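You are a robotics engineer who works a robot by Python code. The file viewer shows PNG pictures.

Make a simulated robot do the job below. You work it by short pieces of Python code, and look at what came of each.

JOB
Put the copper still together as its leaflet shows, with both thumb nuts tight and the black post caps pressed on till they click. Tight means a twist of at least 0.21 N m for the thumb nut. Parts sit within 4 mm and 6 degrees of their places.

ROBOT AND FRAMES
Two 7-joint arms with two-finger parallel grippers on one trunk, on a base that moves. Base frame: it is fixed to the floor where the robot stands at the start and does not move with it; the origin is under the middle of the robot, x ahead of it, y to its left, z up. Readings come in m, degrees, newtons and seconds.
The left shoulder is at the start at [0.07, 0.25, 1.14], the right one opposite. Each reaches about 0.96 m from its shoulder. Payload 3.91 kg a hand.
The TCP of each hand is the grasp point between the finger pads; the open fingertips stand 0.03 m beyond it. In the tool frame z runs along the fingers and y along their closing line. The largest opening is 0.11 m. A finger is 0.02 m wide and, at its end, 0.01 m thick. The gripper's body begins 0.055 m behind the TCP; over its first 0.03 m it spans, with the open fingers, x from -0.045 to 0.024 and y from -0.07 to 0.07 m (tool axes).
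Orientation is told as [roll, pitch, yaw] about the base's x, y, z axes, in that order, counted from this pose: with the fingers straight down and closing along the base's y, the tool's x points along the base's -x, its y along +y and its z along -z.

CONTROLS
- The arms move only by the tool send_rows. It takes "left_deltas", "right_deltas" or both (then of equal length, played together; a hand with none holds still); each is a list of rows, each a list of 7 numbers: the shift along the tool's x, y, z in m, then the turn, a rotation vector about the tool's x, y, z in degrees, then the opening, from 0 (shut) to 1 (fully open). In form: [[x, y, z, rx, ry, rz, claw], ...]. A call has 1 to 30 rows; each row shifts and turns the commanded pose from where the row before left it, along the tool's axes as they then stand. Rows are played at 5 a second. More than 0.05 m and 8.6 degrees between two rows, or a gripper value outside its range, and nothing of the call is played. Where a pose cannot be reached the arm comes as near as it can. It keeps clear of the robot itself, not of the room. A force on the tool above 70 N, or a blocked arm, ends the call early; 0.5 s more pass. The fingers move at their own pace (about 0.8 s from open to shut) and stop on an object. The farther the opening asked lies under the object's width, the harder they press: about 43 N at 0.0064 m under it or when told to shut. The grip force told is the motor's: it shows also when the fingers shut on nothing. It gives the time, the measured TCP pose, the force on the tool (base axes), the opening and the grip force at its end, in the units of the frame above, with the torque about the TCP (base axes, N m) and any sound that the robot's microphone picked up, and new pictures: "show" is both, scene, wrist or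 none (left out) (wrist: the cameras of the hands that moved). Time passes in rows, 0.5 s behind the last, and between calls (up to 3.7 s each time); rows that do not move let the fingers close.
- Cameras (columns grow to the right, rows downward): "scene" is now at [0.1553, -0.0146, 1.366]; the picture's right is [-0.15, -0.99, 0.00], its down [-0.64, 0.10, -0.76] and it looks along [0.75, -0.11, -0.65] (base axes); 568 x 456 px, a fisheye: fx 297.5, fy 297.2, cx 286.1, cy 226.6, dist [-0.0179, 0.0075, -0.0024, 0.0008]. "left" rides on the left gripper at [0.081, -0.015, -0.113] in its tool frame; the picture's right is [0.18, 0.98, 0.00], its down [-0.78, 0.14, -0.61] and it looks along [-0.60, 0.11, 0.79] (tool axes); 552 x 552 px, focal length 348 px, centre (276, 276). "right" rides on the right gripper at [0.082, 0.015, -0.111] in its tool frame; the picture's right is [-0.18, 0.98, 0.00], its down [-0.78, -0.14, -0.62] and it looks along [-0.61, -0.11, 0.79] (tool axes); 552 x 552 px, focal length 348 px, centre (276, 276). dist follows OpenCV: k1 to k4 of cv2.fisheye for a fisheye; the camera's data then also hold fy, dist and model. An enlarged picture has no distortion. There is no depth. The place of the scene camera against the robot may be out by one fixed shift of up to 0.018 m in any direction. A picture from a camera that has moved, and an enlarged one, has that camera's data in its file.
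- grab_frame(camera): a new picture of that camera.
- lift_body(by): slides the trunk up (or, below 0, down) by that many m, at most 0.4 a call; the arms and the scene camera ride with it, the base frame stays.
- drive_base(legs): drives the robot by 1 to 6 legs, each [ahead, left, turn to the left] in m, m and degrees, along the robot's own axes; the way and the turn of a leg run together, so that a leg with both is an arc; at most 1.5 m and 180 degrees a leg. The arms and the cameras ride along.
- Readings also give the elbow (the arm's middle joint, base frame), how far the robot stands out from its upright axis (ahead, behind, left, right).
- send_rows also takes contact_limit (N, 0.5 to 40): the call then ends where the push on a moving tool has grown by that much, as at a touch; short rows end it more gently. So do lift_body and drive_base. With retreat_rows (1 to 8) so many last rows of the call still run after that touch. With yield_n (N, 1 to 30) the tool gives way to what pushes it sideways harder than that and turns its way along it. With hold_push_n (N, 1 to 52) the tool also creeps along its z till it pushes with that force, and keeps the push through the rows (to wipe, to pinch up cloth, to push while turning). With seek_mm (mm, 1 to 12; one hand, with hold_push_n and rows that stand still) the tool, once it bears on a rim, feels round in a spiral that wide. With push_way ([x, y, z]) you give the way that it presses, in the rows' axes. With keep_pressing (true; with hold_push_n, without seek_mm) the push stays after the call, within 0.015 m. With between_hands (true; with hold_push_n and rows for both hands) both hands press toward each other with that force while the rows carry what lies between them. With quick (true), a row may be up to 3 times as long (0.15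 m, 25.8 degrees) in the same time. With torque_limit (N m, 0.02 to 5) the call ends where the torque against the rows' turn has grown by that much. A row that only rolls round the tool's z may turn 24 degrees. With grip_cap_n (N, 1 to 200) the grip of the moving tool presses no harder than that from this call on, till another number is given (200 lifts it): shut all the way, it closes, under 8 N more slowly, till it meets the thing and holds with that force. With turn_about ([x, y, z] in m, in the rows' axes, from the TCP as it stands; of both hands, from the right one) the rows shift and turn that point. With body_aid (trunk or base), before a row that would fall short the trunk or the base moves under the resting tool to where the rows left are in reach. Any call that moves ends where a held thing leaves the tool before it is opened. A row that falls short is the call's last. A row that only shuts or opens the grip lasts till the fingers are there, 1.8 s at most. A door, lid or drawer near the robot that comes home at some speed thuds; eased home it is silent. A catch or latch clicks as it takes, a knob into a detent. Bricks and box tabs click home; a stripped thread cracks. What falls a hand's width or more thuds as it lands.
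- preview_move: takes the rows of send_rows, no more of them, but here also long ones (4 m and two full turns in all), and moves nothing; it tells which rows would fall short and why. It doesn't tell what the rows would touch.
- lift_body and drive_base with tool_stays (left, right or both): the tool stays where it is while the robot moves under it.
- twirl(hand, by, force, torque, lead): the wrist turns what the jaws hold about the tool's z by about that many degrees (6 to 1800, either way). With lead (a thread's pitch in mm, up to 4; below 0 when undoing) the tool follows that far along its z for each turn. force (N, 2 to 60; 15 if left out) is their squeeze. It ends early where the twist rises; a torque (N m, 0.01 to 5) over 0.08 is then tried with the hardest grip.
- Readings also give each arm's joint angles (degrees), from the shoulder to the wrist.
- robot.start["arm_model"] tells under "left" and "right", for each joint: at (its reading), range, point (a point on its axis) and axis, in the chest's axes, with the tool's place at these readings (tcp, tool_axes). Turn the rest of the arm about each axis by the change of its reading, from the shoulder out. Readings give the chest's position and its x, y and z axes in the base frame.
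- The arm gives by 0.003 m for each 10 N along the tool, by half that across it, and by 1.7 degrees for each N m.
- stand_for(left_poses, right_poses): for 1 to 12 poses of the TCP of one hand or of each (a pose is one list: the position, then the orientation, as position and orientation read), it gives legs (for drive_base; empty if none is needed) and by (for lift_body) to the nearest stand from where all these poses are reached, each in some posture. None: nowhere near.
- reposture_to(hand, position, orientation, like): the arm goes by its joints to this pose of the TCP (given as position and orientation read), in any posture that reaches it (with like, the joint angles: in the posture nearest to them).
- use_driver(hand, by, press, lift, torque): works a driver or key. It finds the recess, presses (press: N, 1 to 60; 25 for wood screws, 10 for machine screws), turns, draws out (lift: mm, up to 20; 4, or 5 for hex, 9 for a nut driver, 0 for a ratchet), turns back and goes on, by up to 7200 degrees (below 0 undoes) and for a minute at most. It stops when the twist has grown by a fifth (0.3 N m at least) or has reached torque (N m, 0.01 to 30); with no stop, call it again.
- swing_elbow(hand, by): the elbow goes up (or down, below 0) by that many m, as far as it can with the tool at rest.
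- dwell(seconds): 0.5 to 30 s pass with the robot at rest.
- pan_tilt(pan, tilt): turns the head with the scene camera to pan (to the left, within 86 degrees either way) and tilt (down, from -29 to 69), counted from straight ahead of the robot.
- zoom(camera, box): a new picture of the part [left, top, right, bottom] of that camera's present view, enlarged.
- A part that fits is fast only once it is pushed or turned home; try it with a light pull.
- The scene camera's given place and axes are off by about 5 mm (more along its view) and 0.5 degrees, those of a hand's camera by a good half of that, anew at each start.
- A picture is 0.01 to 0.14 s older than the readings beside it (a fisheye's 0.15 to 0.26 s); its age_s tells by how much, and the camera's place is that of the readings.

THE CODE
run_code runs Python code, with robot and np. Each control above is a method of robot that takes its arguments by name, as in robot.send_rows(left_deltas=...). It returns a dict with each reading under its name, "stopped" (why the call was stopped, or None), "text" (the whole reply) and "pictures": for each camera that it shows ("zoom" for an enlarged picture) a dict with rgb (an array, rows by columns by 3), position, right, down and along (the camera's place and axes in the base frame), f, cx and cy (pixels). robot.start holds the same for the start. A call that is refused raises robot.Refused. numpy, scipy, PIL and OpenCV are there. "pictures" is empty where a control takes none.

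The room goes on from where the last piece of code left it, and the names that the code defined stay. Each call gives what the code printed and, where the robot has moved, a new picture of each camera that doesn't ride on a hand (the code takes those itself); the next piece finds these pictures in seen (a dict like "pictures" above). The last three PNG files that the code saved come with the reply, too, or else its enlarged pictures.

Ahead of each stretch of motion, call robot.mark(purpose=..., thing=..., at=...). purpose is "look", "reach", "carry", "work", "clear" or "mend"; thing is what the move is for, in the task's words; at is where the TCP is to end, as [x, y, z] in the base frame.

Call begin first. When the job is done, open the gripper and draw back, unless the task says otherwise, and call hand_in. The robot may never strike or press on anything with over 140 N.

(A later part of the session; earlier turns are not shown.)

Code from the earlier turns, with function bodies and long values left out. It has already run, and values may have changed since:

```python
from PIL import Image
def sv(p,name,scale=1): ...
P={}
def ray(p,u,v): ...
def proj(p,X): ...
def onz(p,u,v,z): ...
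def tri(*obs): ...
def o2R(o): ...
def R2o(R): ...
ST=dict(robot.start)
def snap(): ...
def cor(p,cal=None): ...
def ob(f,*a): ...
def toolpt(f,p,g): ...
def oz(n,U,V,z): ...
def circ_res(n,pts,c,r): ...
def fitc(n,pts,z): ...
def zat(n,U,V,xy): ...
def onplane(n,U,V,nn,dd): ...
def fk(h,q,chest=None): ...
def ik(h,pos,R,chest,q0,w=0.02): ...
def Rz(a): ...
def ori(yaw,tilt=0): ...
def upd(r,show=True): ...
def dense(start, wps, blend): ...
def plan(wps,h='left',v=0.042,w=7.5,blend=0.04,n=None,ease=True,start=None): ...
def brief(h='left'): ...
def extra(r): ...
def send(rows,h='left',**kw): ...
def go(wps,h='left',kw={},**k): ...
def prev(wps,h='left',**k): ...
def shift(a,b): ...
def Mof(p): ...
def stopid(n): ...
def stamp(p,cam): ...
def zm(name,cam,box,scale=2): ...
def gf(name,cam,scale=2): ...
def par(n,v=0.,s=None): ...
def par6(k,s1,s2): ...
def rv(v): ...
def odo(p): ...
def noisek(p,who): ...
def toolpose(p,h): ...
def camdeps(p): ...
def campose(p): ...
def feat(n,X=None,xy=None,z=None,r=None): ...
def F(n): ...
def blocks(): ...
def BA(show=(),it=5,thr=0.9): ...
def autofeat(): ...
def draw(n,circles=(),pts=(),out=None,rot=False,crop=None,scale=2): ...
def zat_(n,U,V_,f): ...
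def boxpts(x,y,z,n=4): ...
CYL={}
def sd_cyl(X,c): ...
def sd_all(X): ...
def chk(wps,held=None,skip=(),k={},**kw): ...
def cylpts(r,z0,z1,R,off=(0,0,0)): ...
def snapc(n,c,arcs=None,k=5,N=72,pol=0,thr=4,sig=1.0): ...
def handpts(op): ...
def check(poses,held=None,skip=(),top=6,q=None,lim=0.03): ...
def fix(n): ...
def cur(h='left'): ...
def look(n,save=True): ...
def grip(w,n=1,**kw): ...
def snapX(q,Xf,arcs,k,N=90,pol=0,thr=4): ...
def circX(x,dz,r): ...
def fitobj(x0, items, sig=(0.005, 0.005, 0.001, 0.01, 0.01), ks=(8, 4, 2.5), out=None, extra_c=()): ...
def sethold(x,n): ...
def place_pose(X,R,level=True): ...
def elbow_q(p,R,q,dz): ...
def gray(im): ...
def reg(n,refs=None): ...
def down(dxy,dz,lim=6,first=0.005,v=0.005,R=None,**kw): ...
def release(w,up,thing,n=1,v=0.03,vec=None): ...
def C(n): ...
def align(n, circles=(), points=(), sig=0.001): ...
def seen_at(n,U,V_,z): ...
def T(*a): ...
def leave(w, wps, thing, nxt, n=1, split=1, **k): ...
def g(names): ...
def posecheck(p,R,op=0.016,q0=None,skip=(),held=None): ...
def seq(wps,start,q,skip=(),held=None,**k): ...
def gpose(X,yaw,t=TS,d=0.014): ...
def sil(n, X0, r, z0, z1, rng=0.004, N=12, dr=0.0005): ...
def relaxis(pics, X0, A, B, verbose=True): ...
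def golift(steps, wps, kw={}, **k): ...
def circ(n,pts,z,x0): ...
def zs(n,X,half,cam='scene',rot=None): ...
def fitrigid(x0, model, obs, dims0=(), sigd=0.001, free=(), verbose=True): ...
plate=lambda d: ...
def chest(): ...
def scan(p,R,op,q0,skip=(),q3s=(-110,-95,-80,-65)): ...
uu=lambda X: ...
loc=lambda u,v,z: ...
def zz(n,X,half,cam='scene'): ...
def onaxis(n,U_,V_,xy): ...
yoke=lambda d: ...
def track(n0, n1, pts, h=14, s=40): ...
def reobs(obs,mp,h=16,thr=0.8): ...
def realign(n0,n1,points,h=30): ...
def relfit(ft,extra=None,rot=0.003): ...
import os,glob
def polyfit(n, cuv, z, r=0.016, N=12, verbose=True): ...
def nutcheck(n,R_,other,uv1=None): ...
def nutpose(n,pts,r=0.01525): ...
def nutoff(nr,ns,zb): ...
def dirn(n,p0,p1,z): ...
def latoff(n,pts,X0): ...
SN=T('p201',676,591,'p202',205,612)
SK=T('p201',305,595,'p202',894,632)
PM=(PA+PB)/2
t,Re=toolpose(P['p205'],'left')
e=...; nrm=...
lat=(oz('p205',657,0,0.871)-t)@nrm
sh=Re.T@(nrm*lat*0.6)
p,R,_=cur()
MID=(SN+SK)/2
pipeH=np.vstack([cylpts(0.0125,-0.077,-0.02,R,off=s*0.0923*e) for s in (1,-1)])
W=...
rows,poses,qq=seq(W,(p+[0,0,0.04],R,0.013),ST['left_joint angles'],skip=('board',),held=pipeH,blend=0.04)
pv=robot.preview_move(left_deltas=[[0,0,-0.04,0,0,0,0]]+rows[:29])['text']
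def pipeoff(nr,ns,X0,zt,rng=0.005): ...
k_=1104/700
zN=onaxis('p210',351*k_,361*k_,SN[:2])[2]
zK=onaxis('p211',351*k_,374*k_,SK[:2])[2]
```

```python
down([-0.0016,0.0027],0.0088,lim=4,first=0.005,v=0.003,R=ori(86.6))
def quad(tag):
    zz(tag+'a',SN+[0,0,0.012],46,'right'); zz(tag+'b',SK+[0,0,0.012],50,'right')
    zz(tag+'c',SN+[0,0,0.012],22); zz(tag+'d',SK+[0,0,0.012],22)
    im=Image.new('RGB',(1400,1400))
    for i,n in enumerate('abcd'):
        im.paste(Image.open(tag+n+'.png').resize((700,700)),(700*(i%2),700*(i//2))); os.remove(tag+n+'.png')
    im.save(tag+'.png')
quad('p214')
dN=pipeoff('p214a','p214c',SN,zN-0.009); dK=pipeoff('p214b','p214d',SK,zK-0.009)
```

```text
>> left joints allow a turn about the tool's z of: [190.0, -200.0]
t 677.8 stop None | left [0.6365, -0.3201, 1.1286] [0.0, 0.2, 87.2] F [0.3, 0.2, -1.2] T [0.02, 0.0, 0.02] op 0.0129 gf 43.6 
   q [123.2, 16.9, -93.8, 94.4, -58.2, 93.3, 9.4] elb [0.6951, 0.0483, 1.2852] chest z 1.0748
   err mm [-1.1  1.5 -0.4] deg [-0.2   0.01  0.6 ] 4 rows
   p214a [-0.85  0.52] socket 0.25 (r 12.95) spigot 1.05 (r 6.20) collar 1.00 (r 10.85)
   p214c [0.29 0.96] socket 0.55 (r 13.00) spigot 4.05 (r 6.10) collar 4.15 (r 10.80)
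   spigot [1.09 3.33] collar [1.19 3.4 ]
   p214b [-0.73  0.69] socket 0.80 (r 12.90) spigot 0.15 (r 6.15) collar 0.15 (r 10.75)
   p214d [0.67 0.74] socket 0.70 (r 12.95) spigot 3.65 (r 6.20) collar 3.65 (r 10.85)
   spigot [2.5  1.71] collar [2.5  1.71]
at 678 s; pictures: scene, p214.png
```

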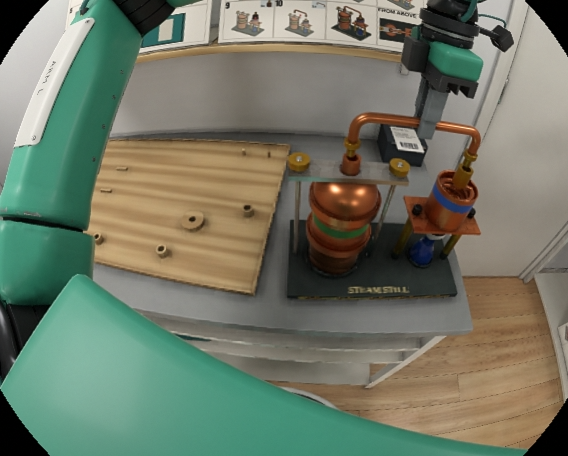

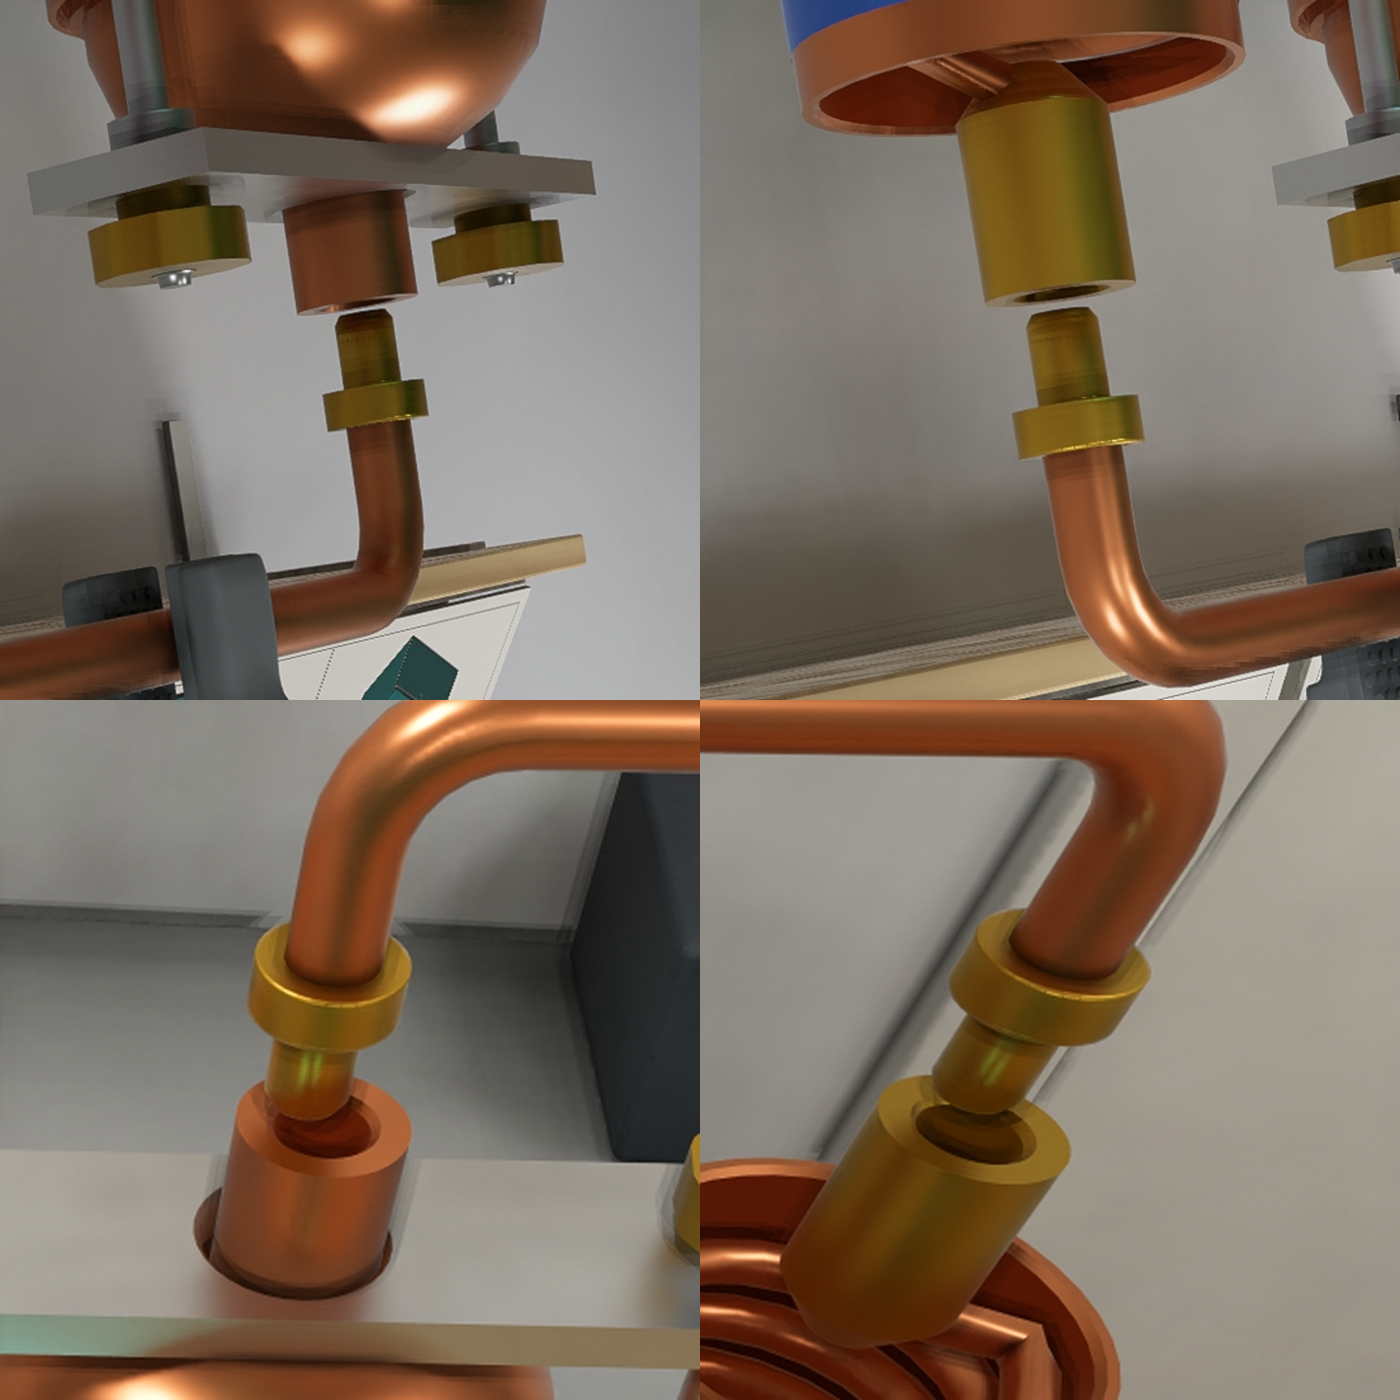

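```python
p,R,_=cur()
send([[*map(float,R.T@np.array([-0.0012,-0.0008,0.0002])),0,0,0.12,0]],contact_limit=4)
quad('p215')
dN=pipeoff('p215a','p215c',SN,zN-0.010); dK=pipeoff('p215b','p215d',SK,zK-0.010)
```

```text
>> left joints allow a turn about the tool's z of: [190.0, -200.0]
t 678.3 stop None | left [0.6361, -0.3206, 1.1285] [0.0, 0.2, 87.2] F [-0.3, -0.4, -1.0] T [-0.03, 0.01, -0.02] op 0.0129 gf 43.2 
   q [123.1, 16.9, -93.8, 94.4, -58.2, 93.2, 9.4] elb [0.6963, 0.0496, 1.2855] chest z 1.0748
   p215a [-0.85  0.52] socket 0.30 (r 12.95) spigot 1.15 (r 6.20) collar 1.10 (r 10.85)
   p215c [0.29 0.96] socket 0.45 (r 13.00) spigot 4.00 (r 6.25) collar 4.20 (r 10.80)
   spigot [1.07 3.39] collar [1.23 3.55]
   p215b [-0.73  0.69] socket 0.85 (r 12.90) spigot 0.10 (r 6.15) collar 0.10 (r 10.80)
   p215d [0.67 0.74] socket 0.60 (r 12.95) spigot 3.40 (r 6.20) collar 3.40 (r 10.85)
   spigot [2.47 1.53] collar [2.47 1.53]
at 678 s; pictures: scene, p215.png
```

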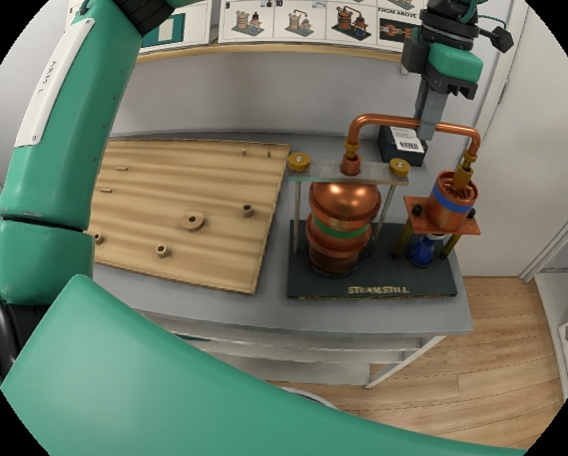

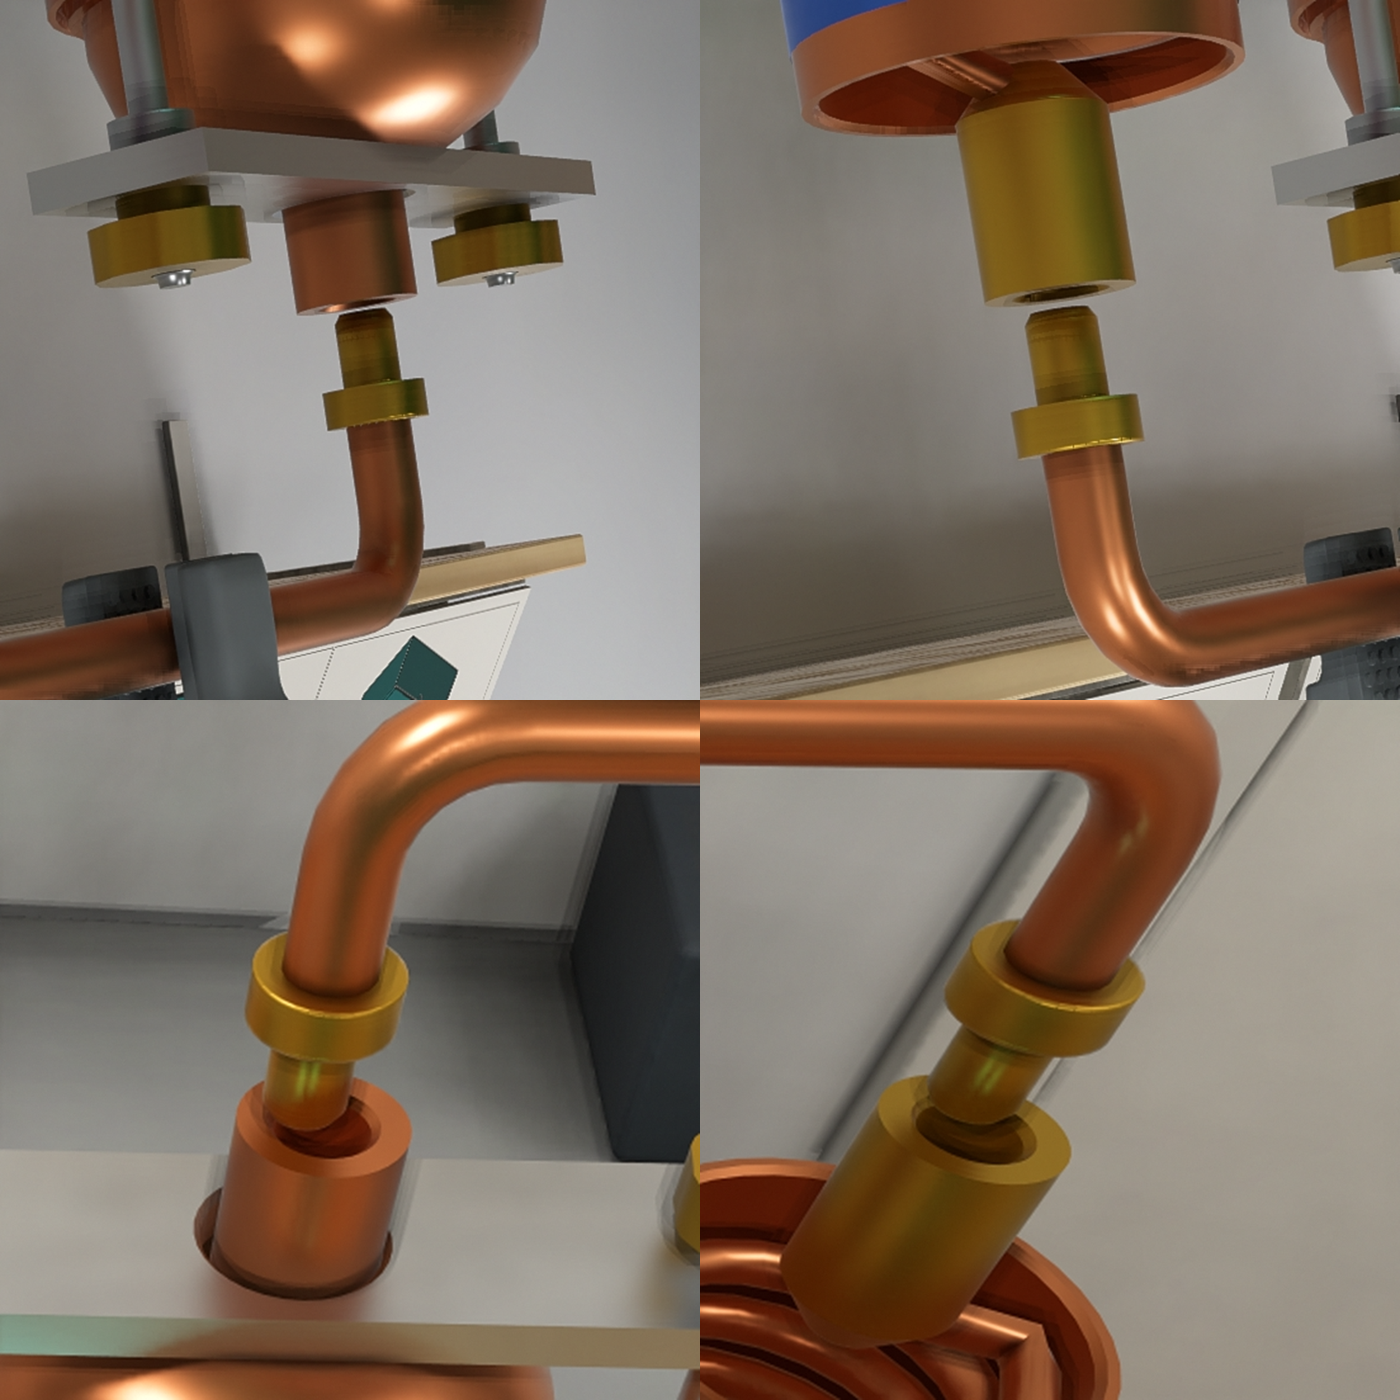

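```python
p,R,_=cur()
send([[*map(float,R.T@np.array([-0.0006,-0.0012,-0.0002])),0,0,0.15,0],[0,0,0.0005,0,0,0,0],[0]*7],contact_limit=4)
quad('p216')
dN=pipeoff('p216a','p216c',SN,zN-0.011); dK=pipeoff('p216b','p216d',SK,zK-0.011)
```

```text
>> left joints allow a turn about the tool's z of: [190.0, -200.0]
t 679.1 stop None | left [0.6359, -0.3228, 1.1282] [0.0, 0.2, 86.5] F [0.4, -0.5, -1.1] T [0.0, 0.04, 0.01] op 0.0129 gf 42.4 
   q [123.1, 16.6, -93.7, 94.1, -58.2, 93.4, 9.0] elb [0.6963, 0.0464, 1.2863] chest z 1.0748
   p216a [-0.85  0.52] socket 0.30 (r 12.95) spigot 0.30 (r 6.20) collar 0.20 (r 10.90)
   p216c [0.29 0.96] socket 0.70 (r 13.00) spigot 1.45 (r 6.35) collar 2.15 (r 10.80)
   spigot [0.4  0.66] collar [0.88 1.25]
   p216b [-0.73  0.69] socket 0.85 (r 12.90) spigot 0.15 (r 6.20) collar 0.10 (r 10.85)
   p216d [0.67 0.74] socket 0.75 (r 12.95) spigot 0.80 (r 6.25) collar 0.85 (r 10.95)
   spigot [ 0.55 -0.44] collar [ 0.62 -0.43]
at 679 s; pictures: scene, p216.png
```

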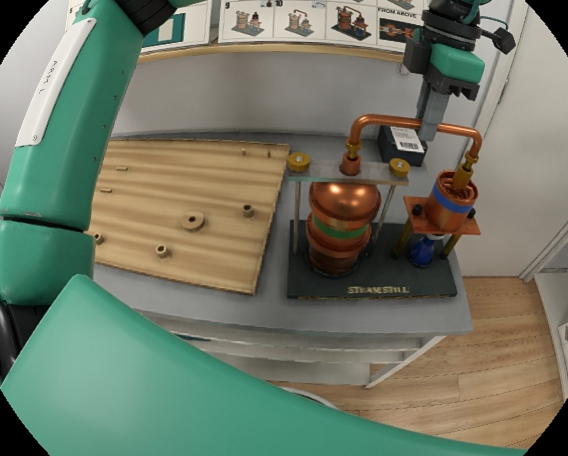

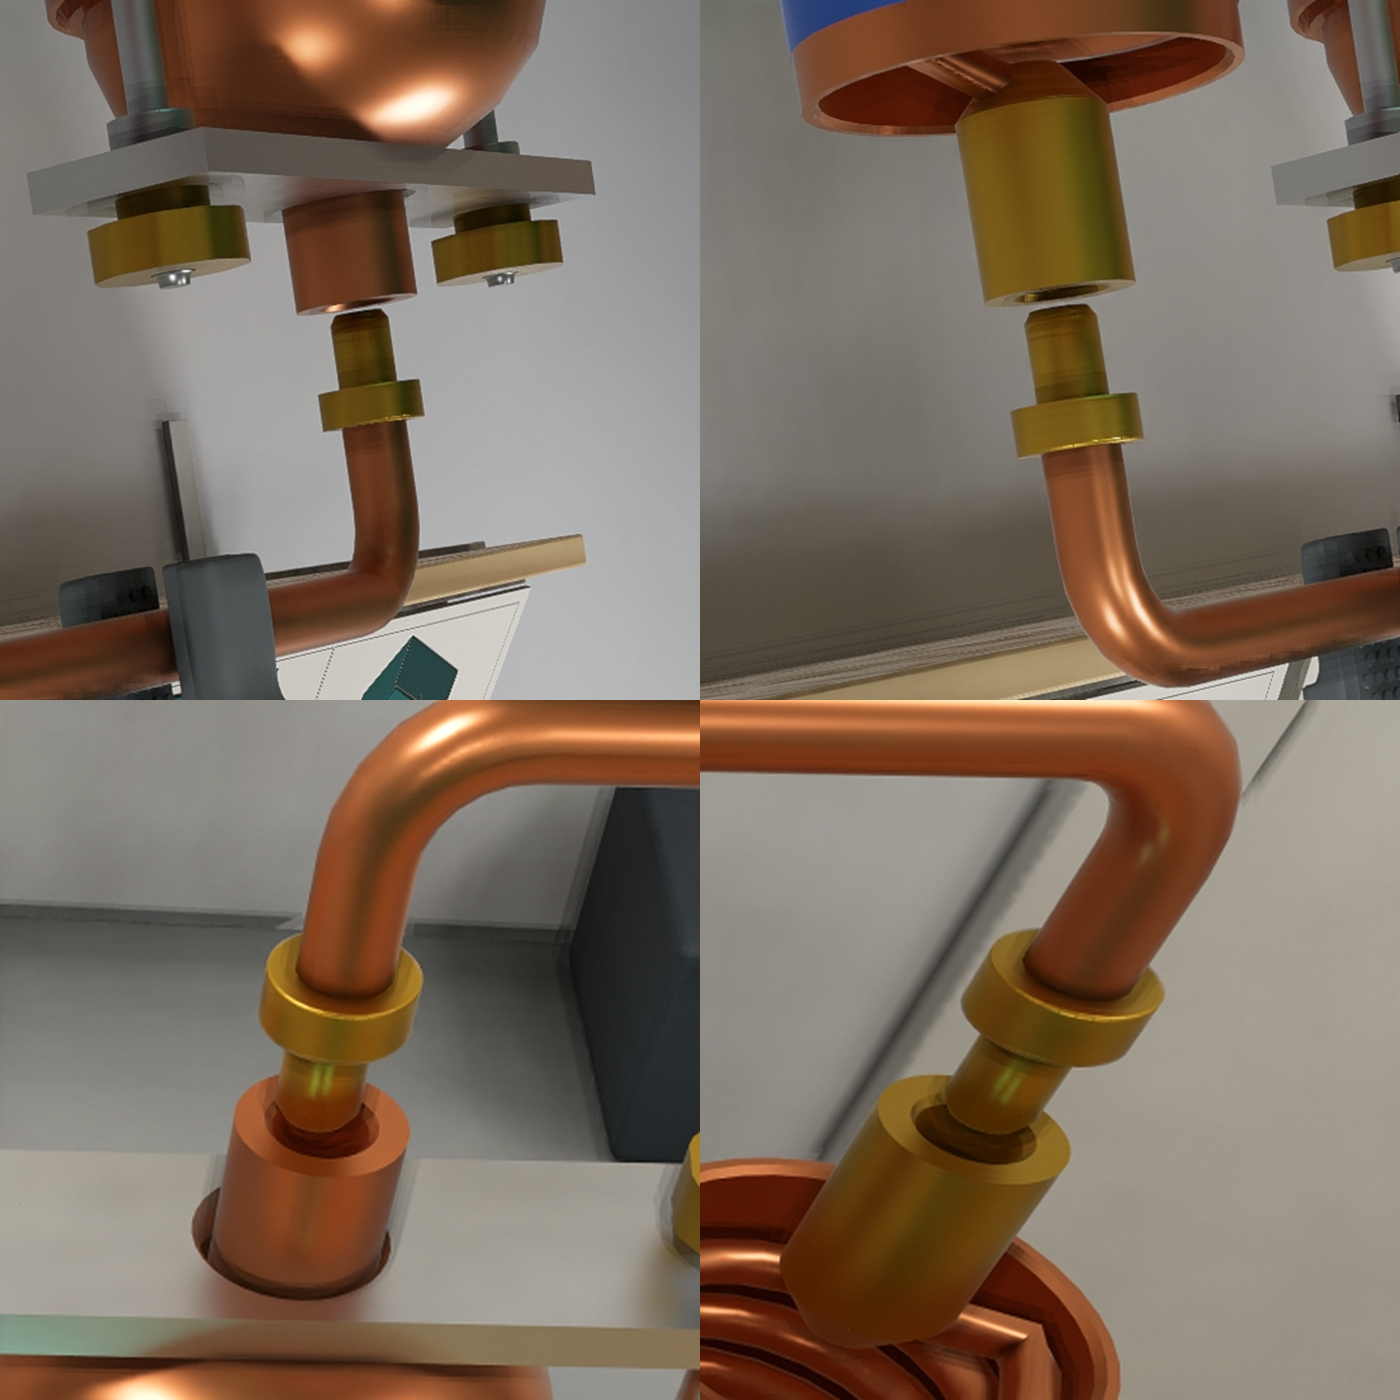

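```python
ST.pop('heard',None)
down([0,0],0.021,lim=6,first=0.002,v=0.002)
quad('p217')
```

```text
>> left joints allow a turn about the tool's z of: [190.0, -200.0]
   >> stopped in row 11 (left hand): the force on the tool changed by as much as was asked; the commanded pose now lies on the row's line, as far along as the tool got
t 682.0 stop stopped in row 11 (left hand): the force on the tool changed by as much as was asked; the commanded pose now lies on the row's line, as far along as the tool got | left [0.6358, -0.324, 1.1106] [-0.2, -0.1, 86.4] F [0.6, -2.2, 0.3] T [0.07, -0.09, -0.09] op 0.0129 gf 43.2 
   q [121.9, 16.8, -94.4, 95.8, -59.5, 91.9, 9.8] elb [0.7002, 0.0438, 1.2795] chest z 1.0747
   err mm [-0.1 -1.2  3.4] deg [ 0.29 -0.22 -0.1 ] 11 rows
at 682 s; pictures: scene, p217.png
```

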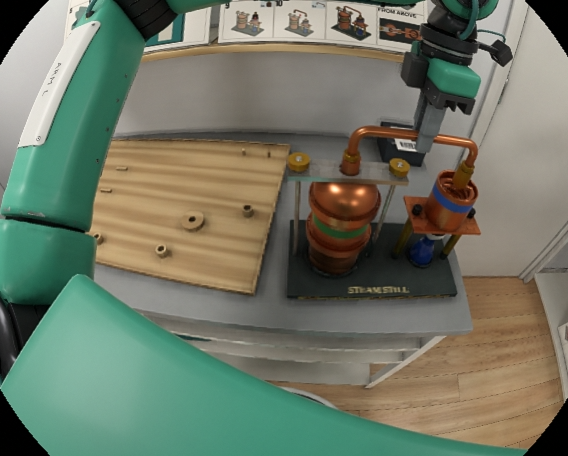

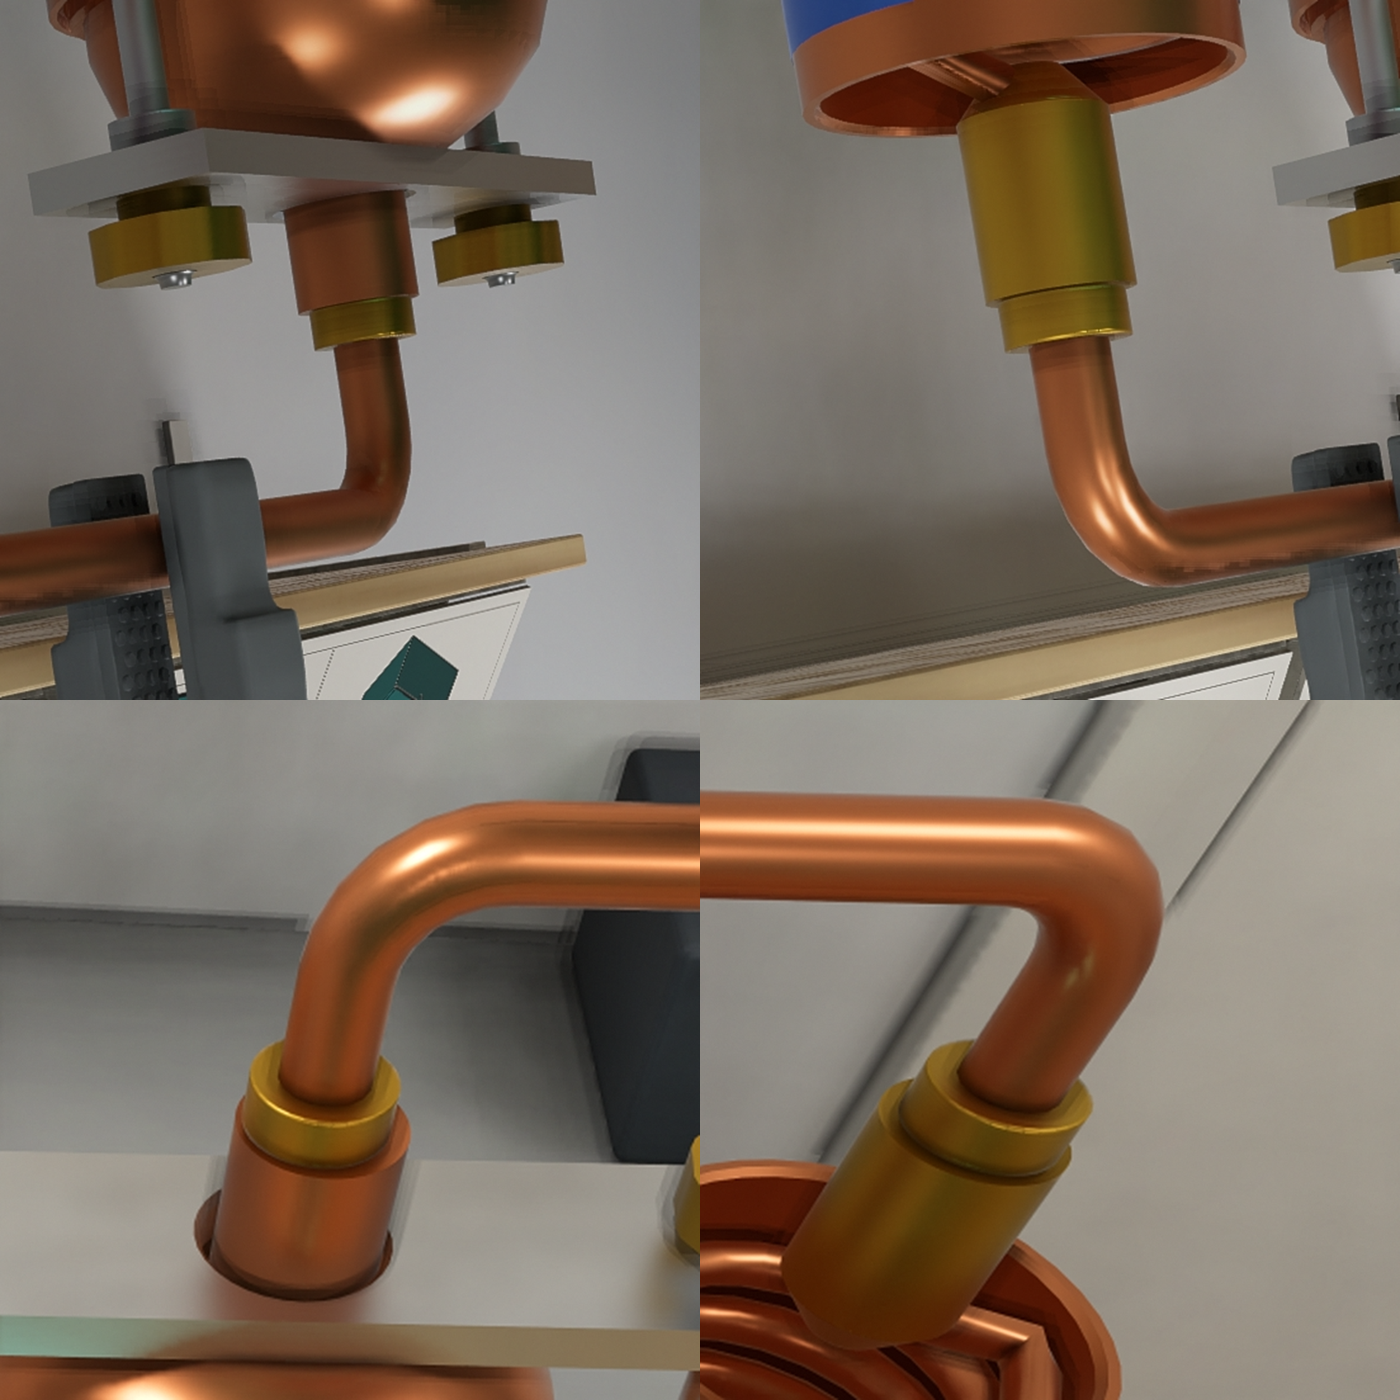

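```python
p,R,_=cur()
W=[(p+[0,0.002,0.065],R,0.06),(np.array([0.61,-0.15,1.18]),R,0.09),(np.array([0.60,0.02,1.14]),R,0.11)]
rows,poses,qq=seq(W,(p,R,0.04),ST['left_joint angles'],blend=0.03)
pv=robot.preview_move(left_deltas=rows)['text']; print(pv)
for x in poses: print(x[0].round(3))
if 'every row' in pv:
    robot.mark(purpose='clear',thing='pipe',at=[0.60,0.02,1.14])
    send([[0,0,0,0,0,0,0.04/0.11]]+rows)
    zz('f200',[0.636,-0.32,0.96],125)
    zz('f201',[0.636,-0.32,0.97],150,'right')
```

```text
clear: [] ik err 0.0 q [132.  66. -87. 131. -48. 109.   4.] elb [0.63 0.36 1.2 ]
     n 12 min [123.  16. -94.  91. -58.  94.   4.] max [132.  66. -87. 131. -48. 109.  10.]
every row is in reach
[ 0.636 -0.323  1.13 ]
[ 0.635 -0.316  1.167]
[ 0.63  -0.28   1.177]
[ 0.624 -0.242  1.178]
[ 0.618 -0.203  1.179]
[ 0.612 -0.165  1.179]
[ 0.609 -0.127  1.174]
[ 0.606 -0.089  1.166]
[ 0.604 -0.052  1.157]
[ 0.602 -0.014  1.148]
[0.601 0.011 1.142]
[0.6  0.02 1.14]
   >> left joints allow a turn about the tool's z of: [180.0, -180.0]
t 685.8 stop None | left [0.5976, 0.0202, 1.1375] [-0.1, -0.1, 86.7] F [0.4, -0.5, -0.5] T [0.01, -0.02, 0.01] op 0.109 gf 0.1 
   q [132.1, 66.4, -85.6, 131.4, -47.4, 108.8, 4.8] elb [0.6291, 0.3645, 1.1973] chest z 1.0749
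at 686 s; pictures: scene, f200.png, f201.png
```

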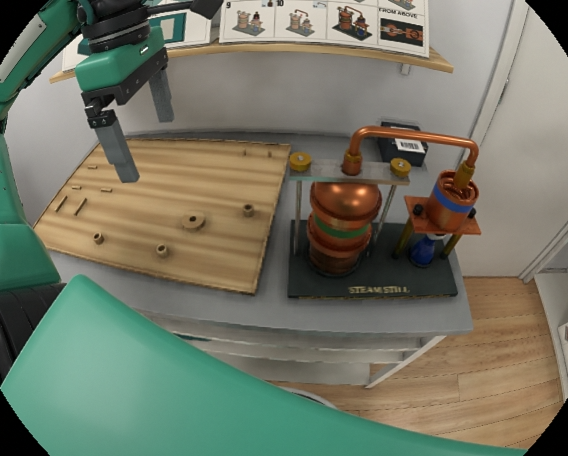

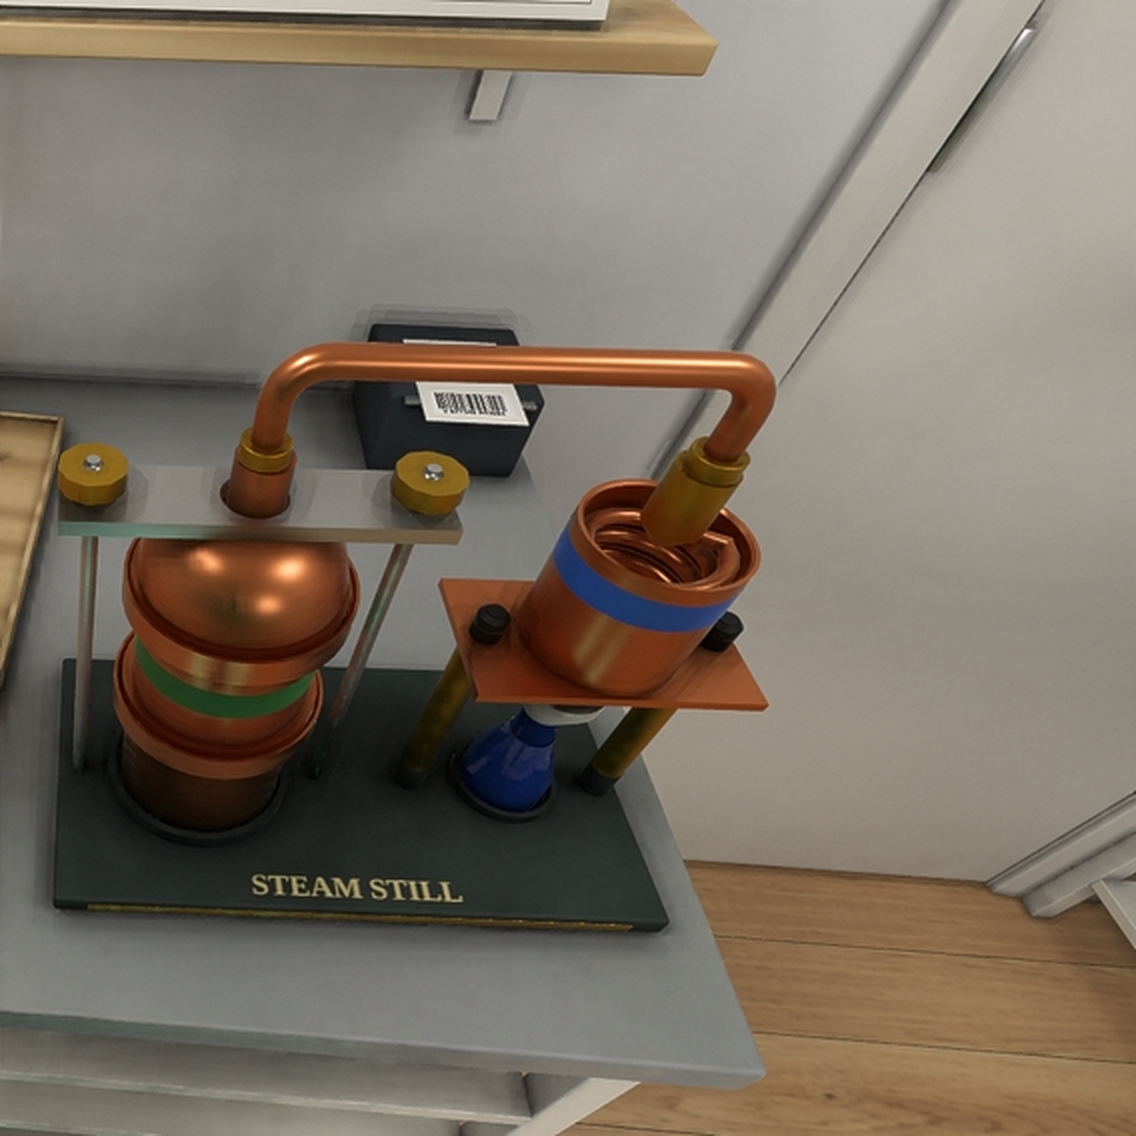

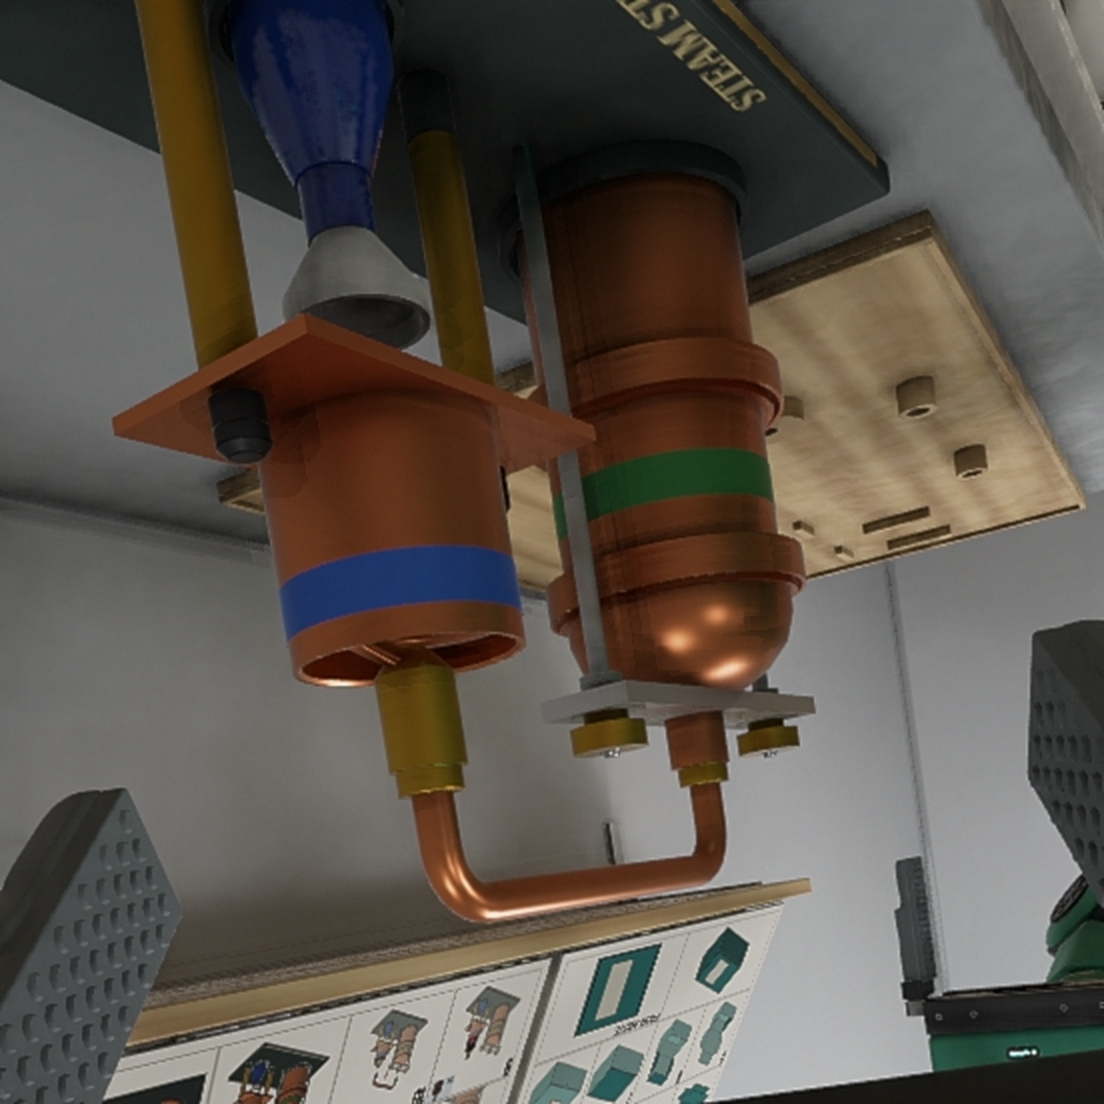

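```python
zz('f202',F('post2')[:3],46,'right'); zz('f203',F('post1')[:3],16); zz('f204',SN,46,'right'); zz('f205',SK,50,'right')
zm('f206','scene',[320,0,430,55]); zz('f207',[0.85,0.15,0.81],150)
im=Image.new('RGB',(1400,1400))
for i,n in enumerate(['f202','f203','f204','f205']):
    a=Image.open(n+'.png').resize((700,700)); im.paste(a.rotate(180) if n!='f203' else a,(700*(i%2),700*(i//2))); os.remove(n+'.png')
im.save('f208.png')
print(ST['left_opening'],ST['right_opening'],ST['right_position'])
```

```text
0.109 0.1099 [0.4271, -0.6106, 1.0984]
at 686 s; pictures: f206.png, f207.png, f208.png
```

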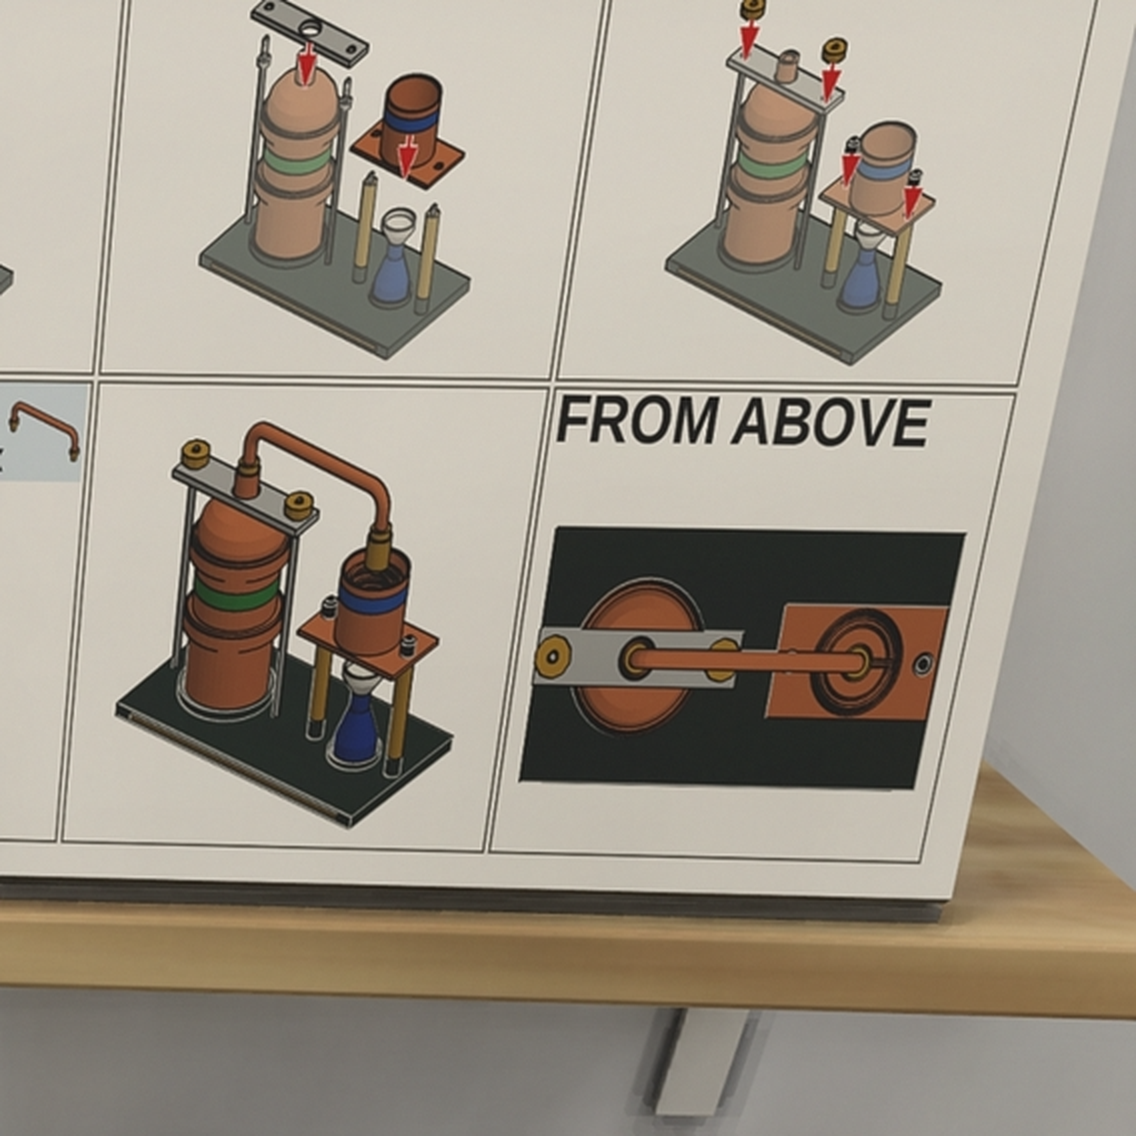

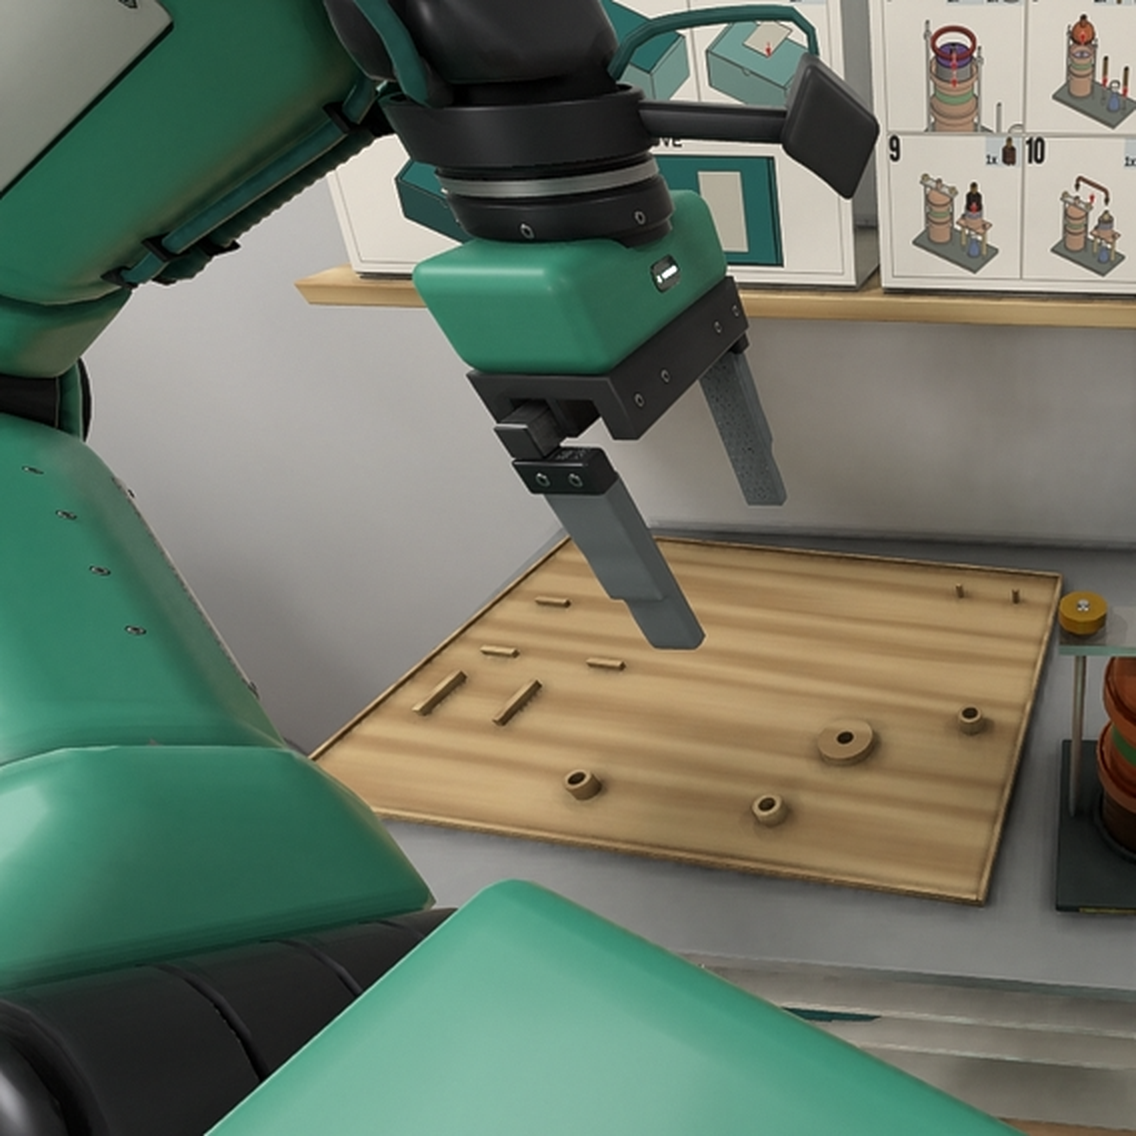

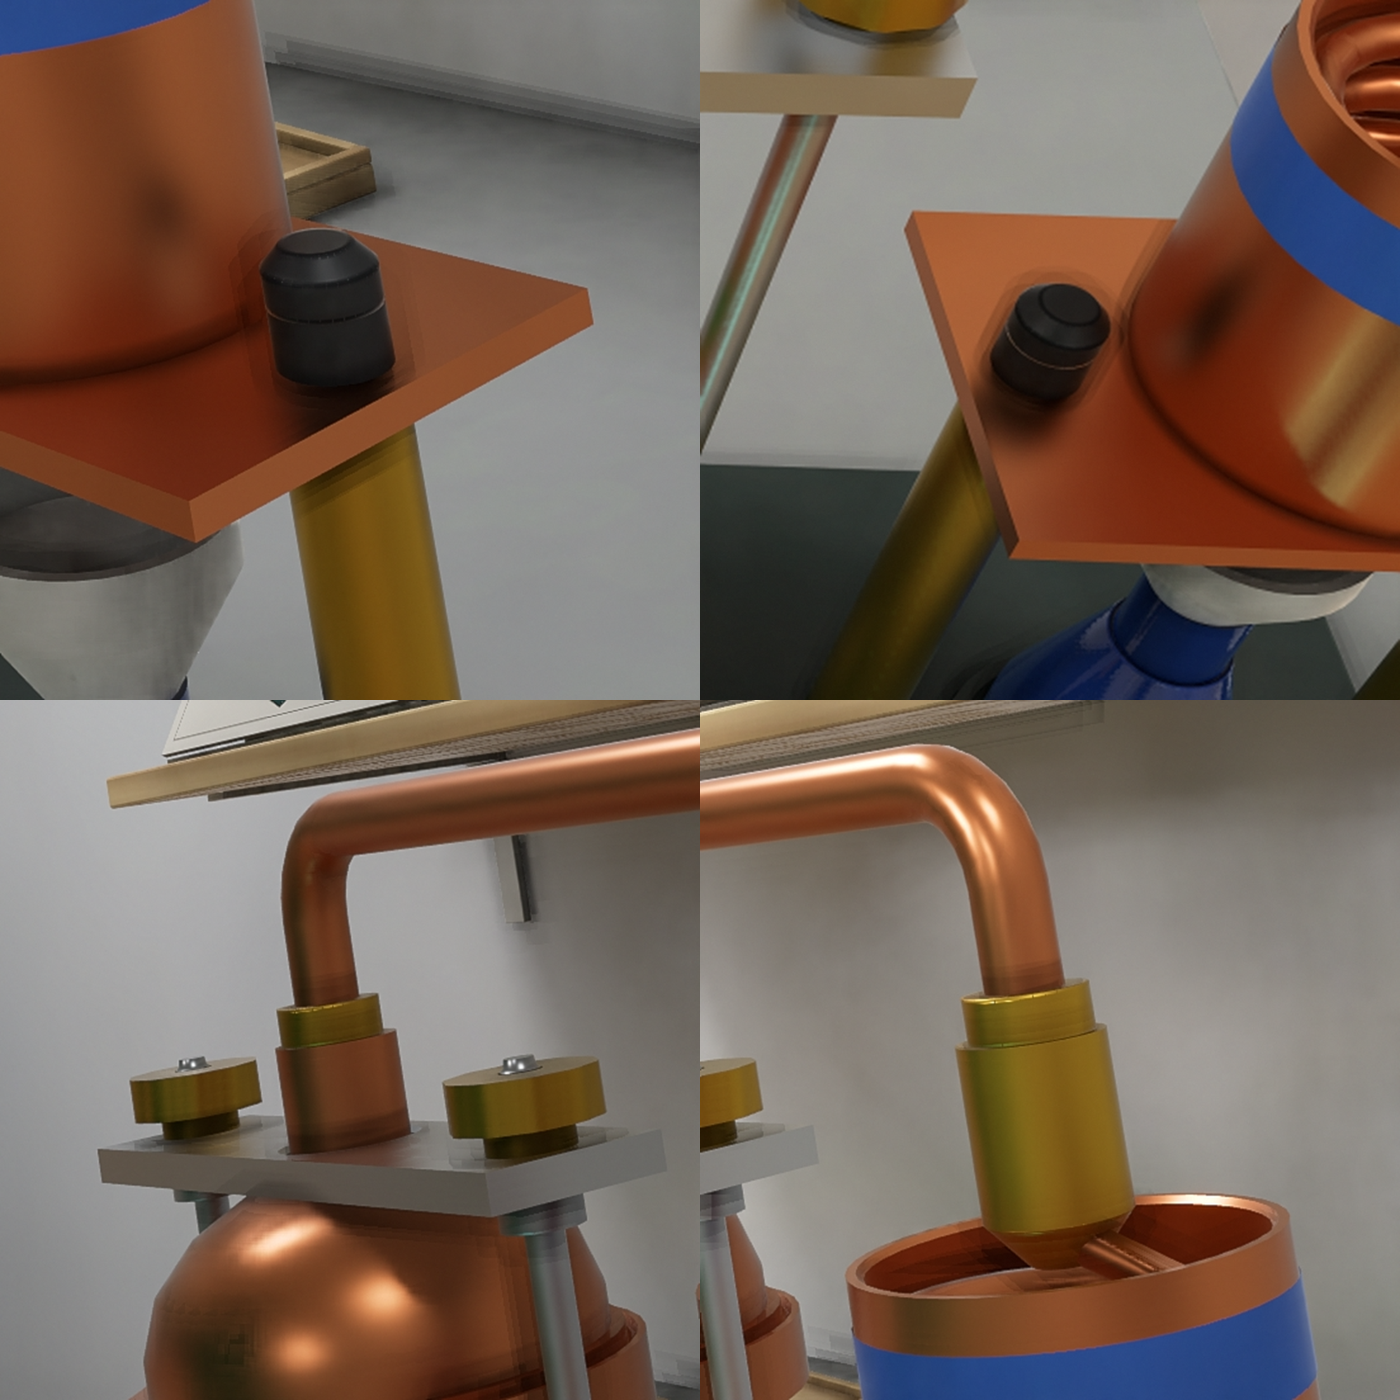

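Request:
hand_in()

```text
Handed in.
```

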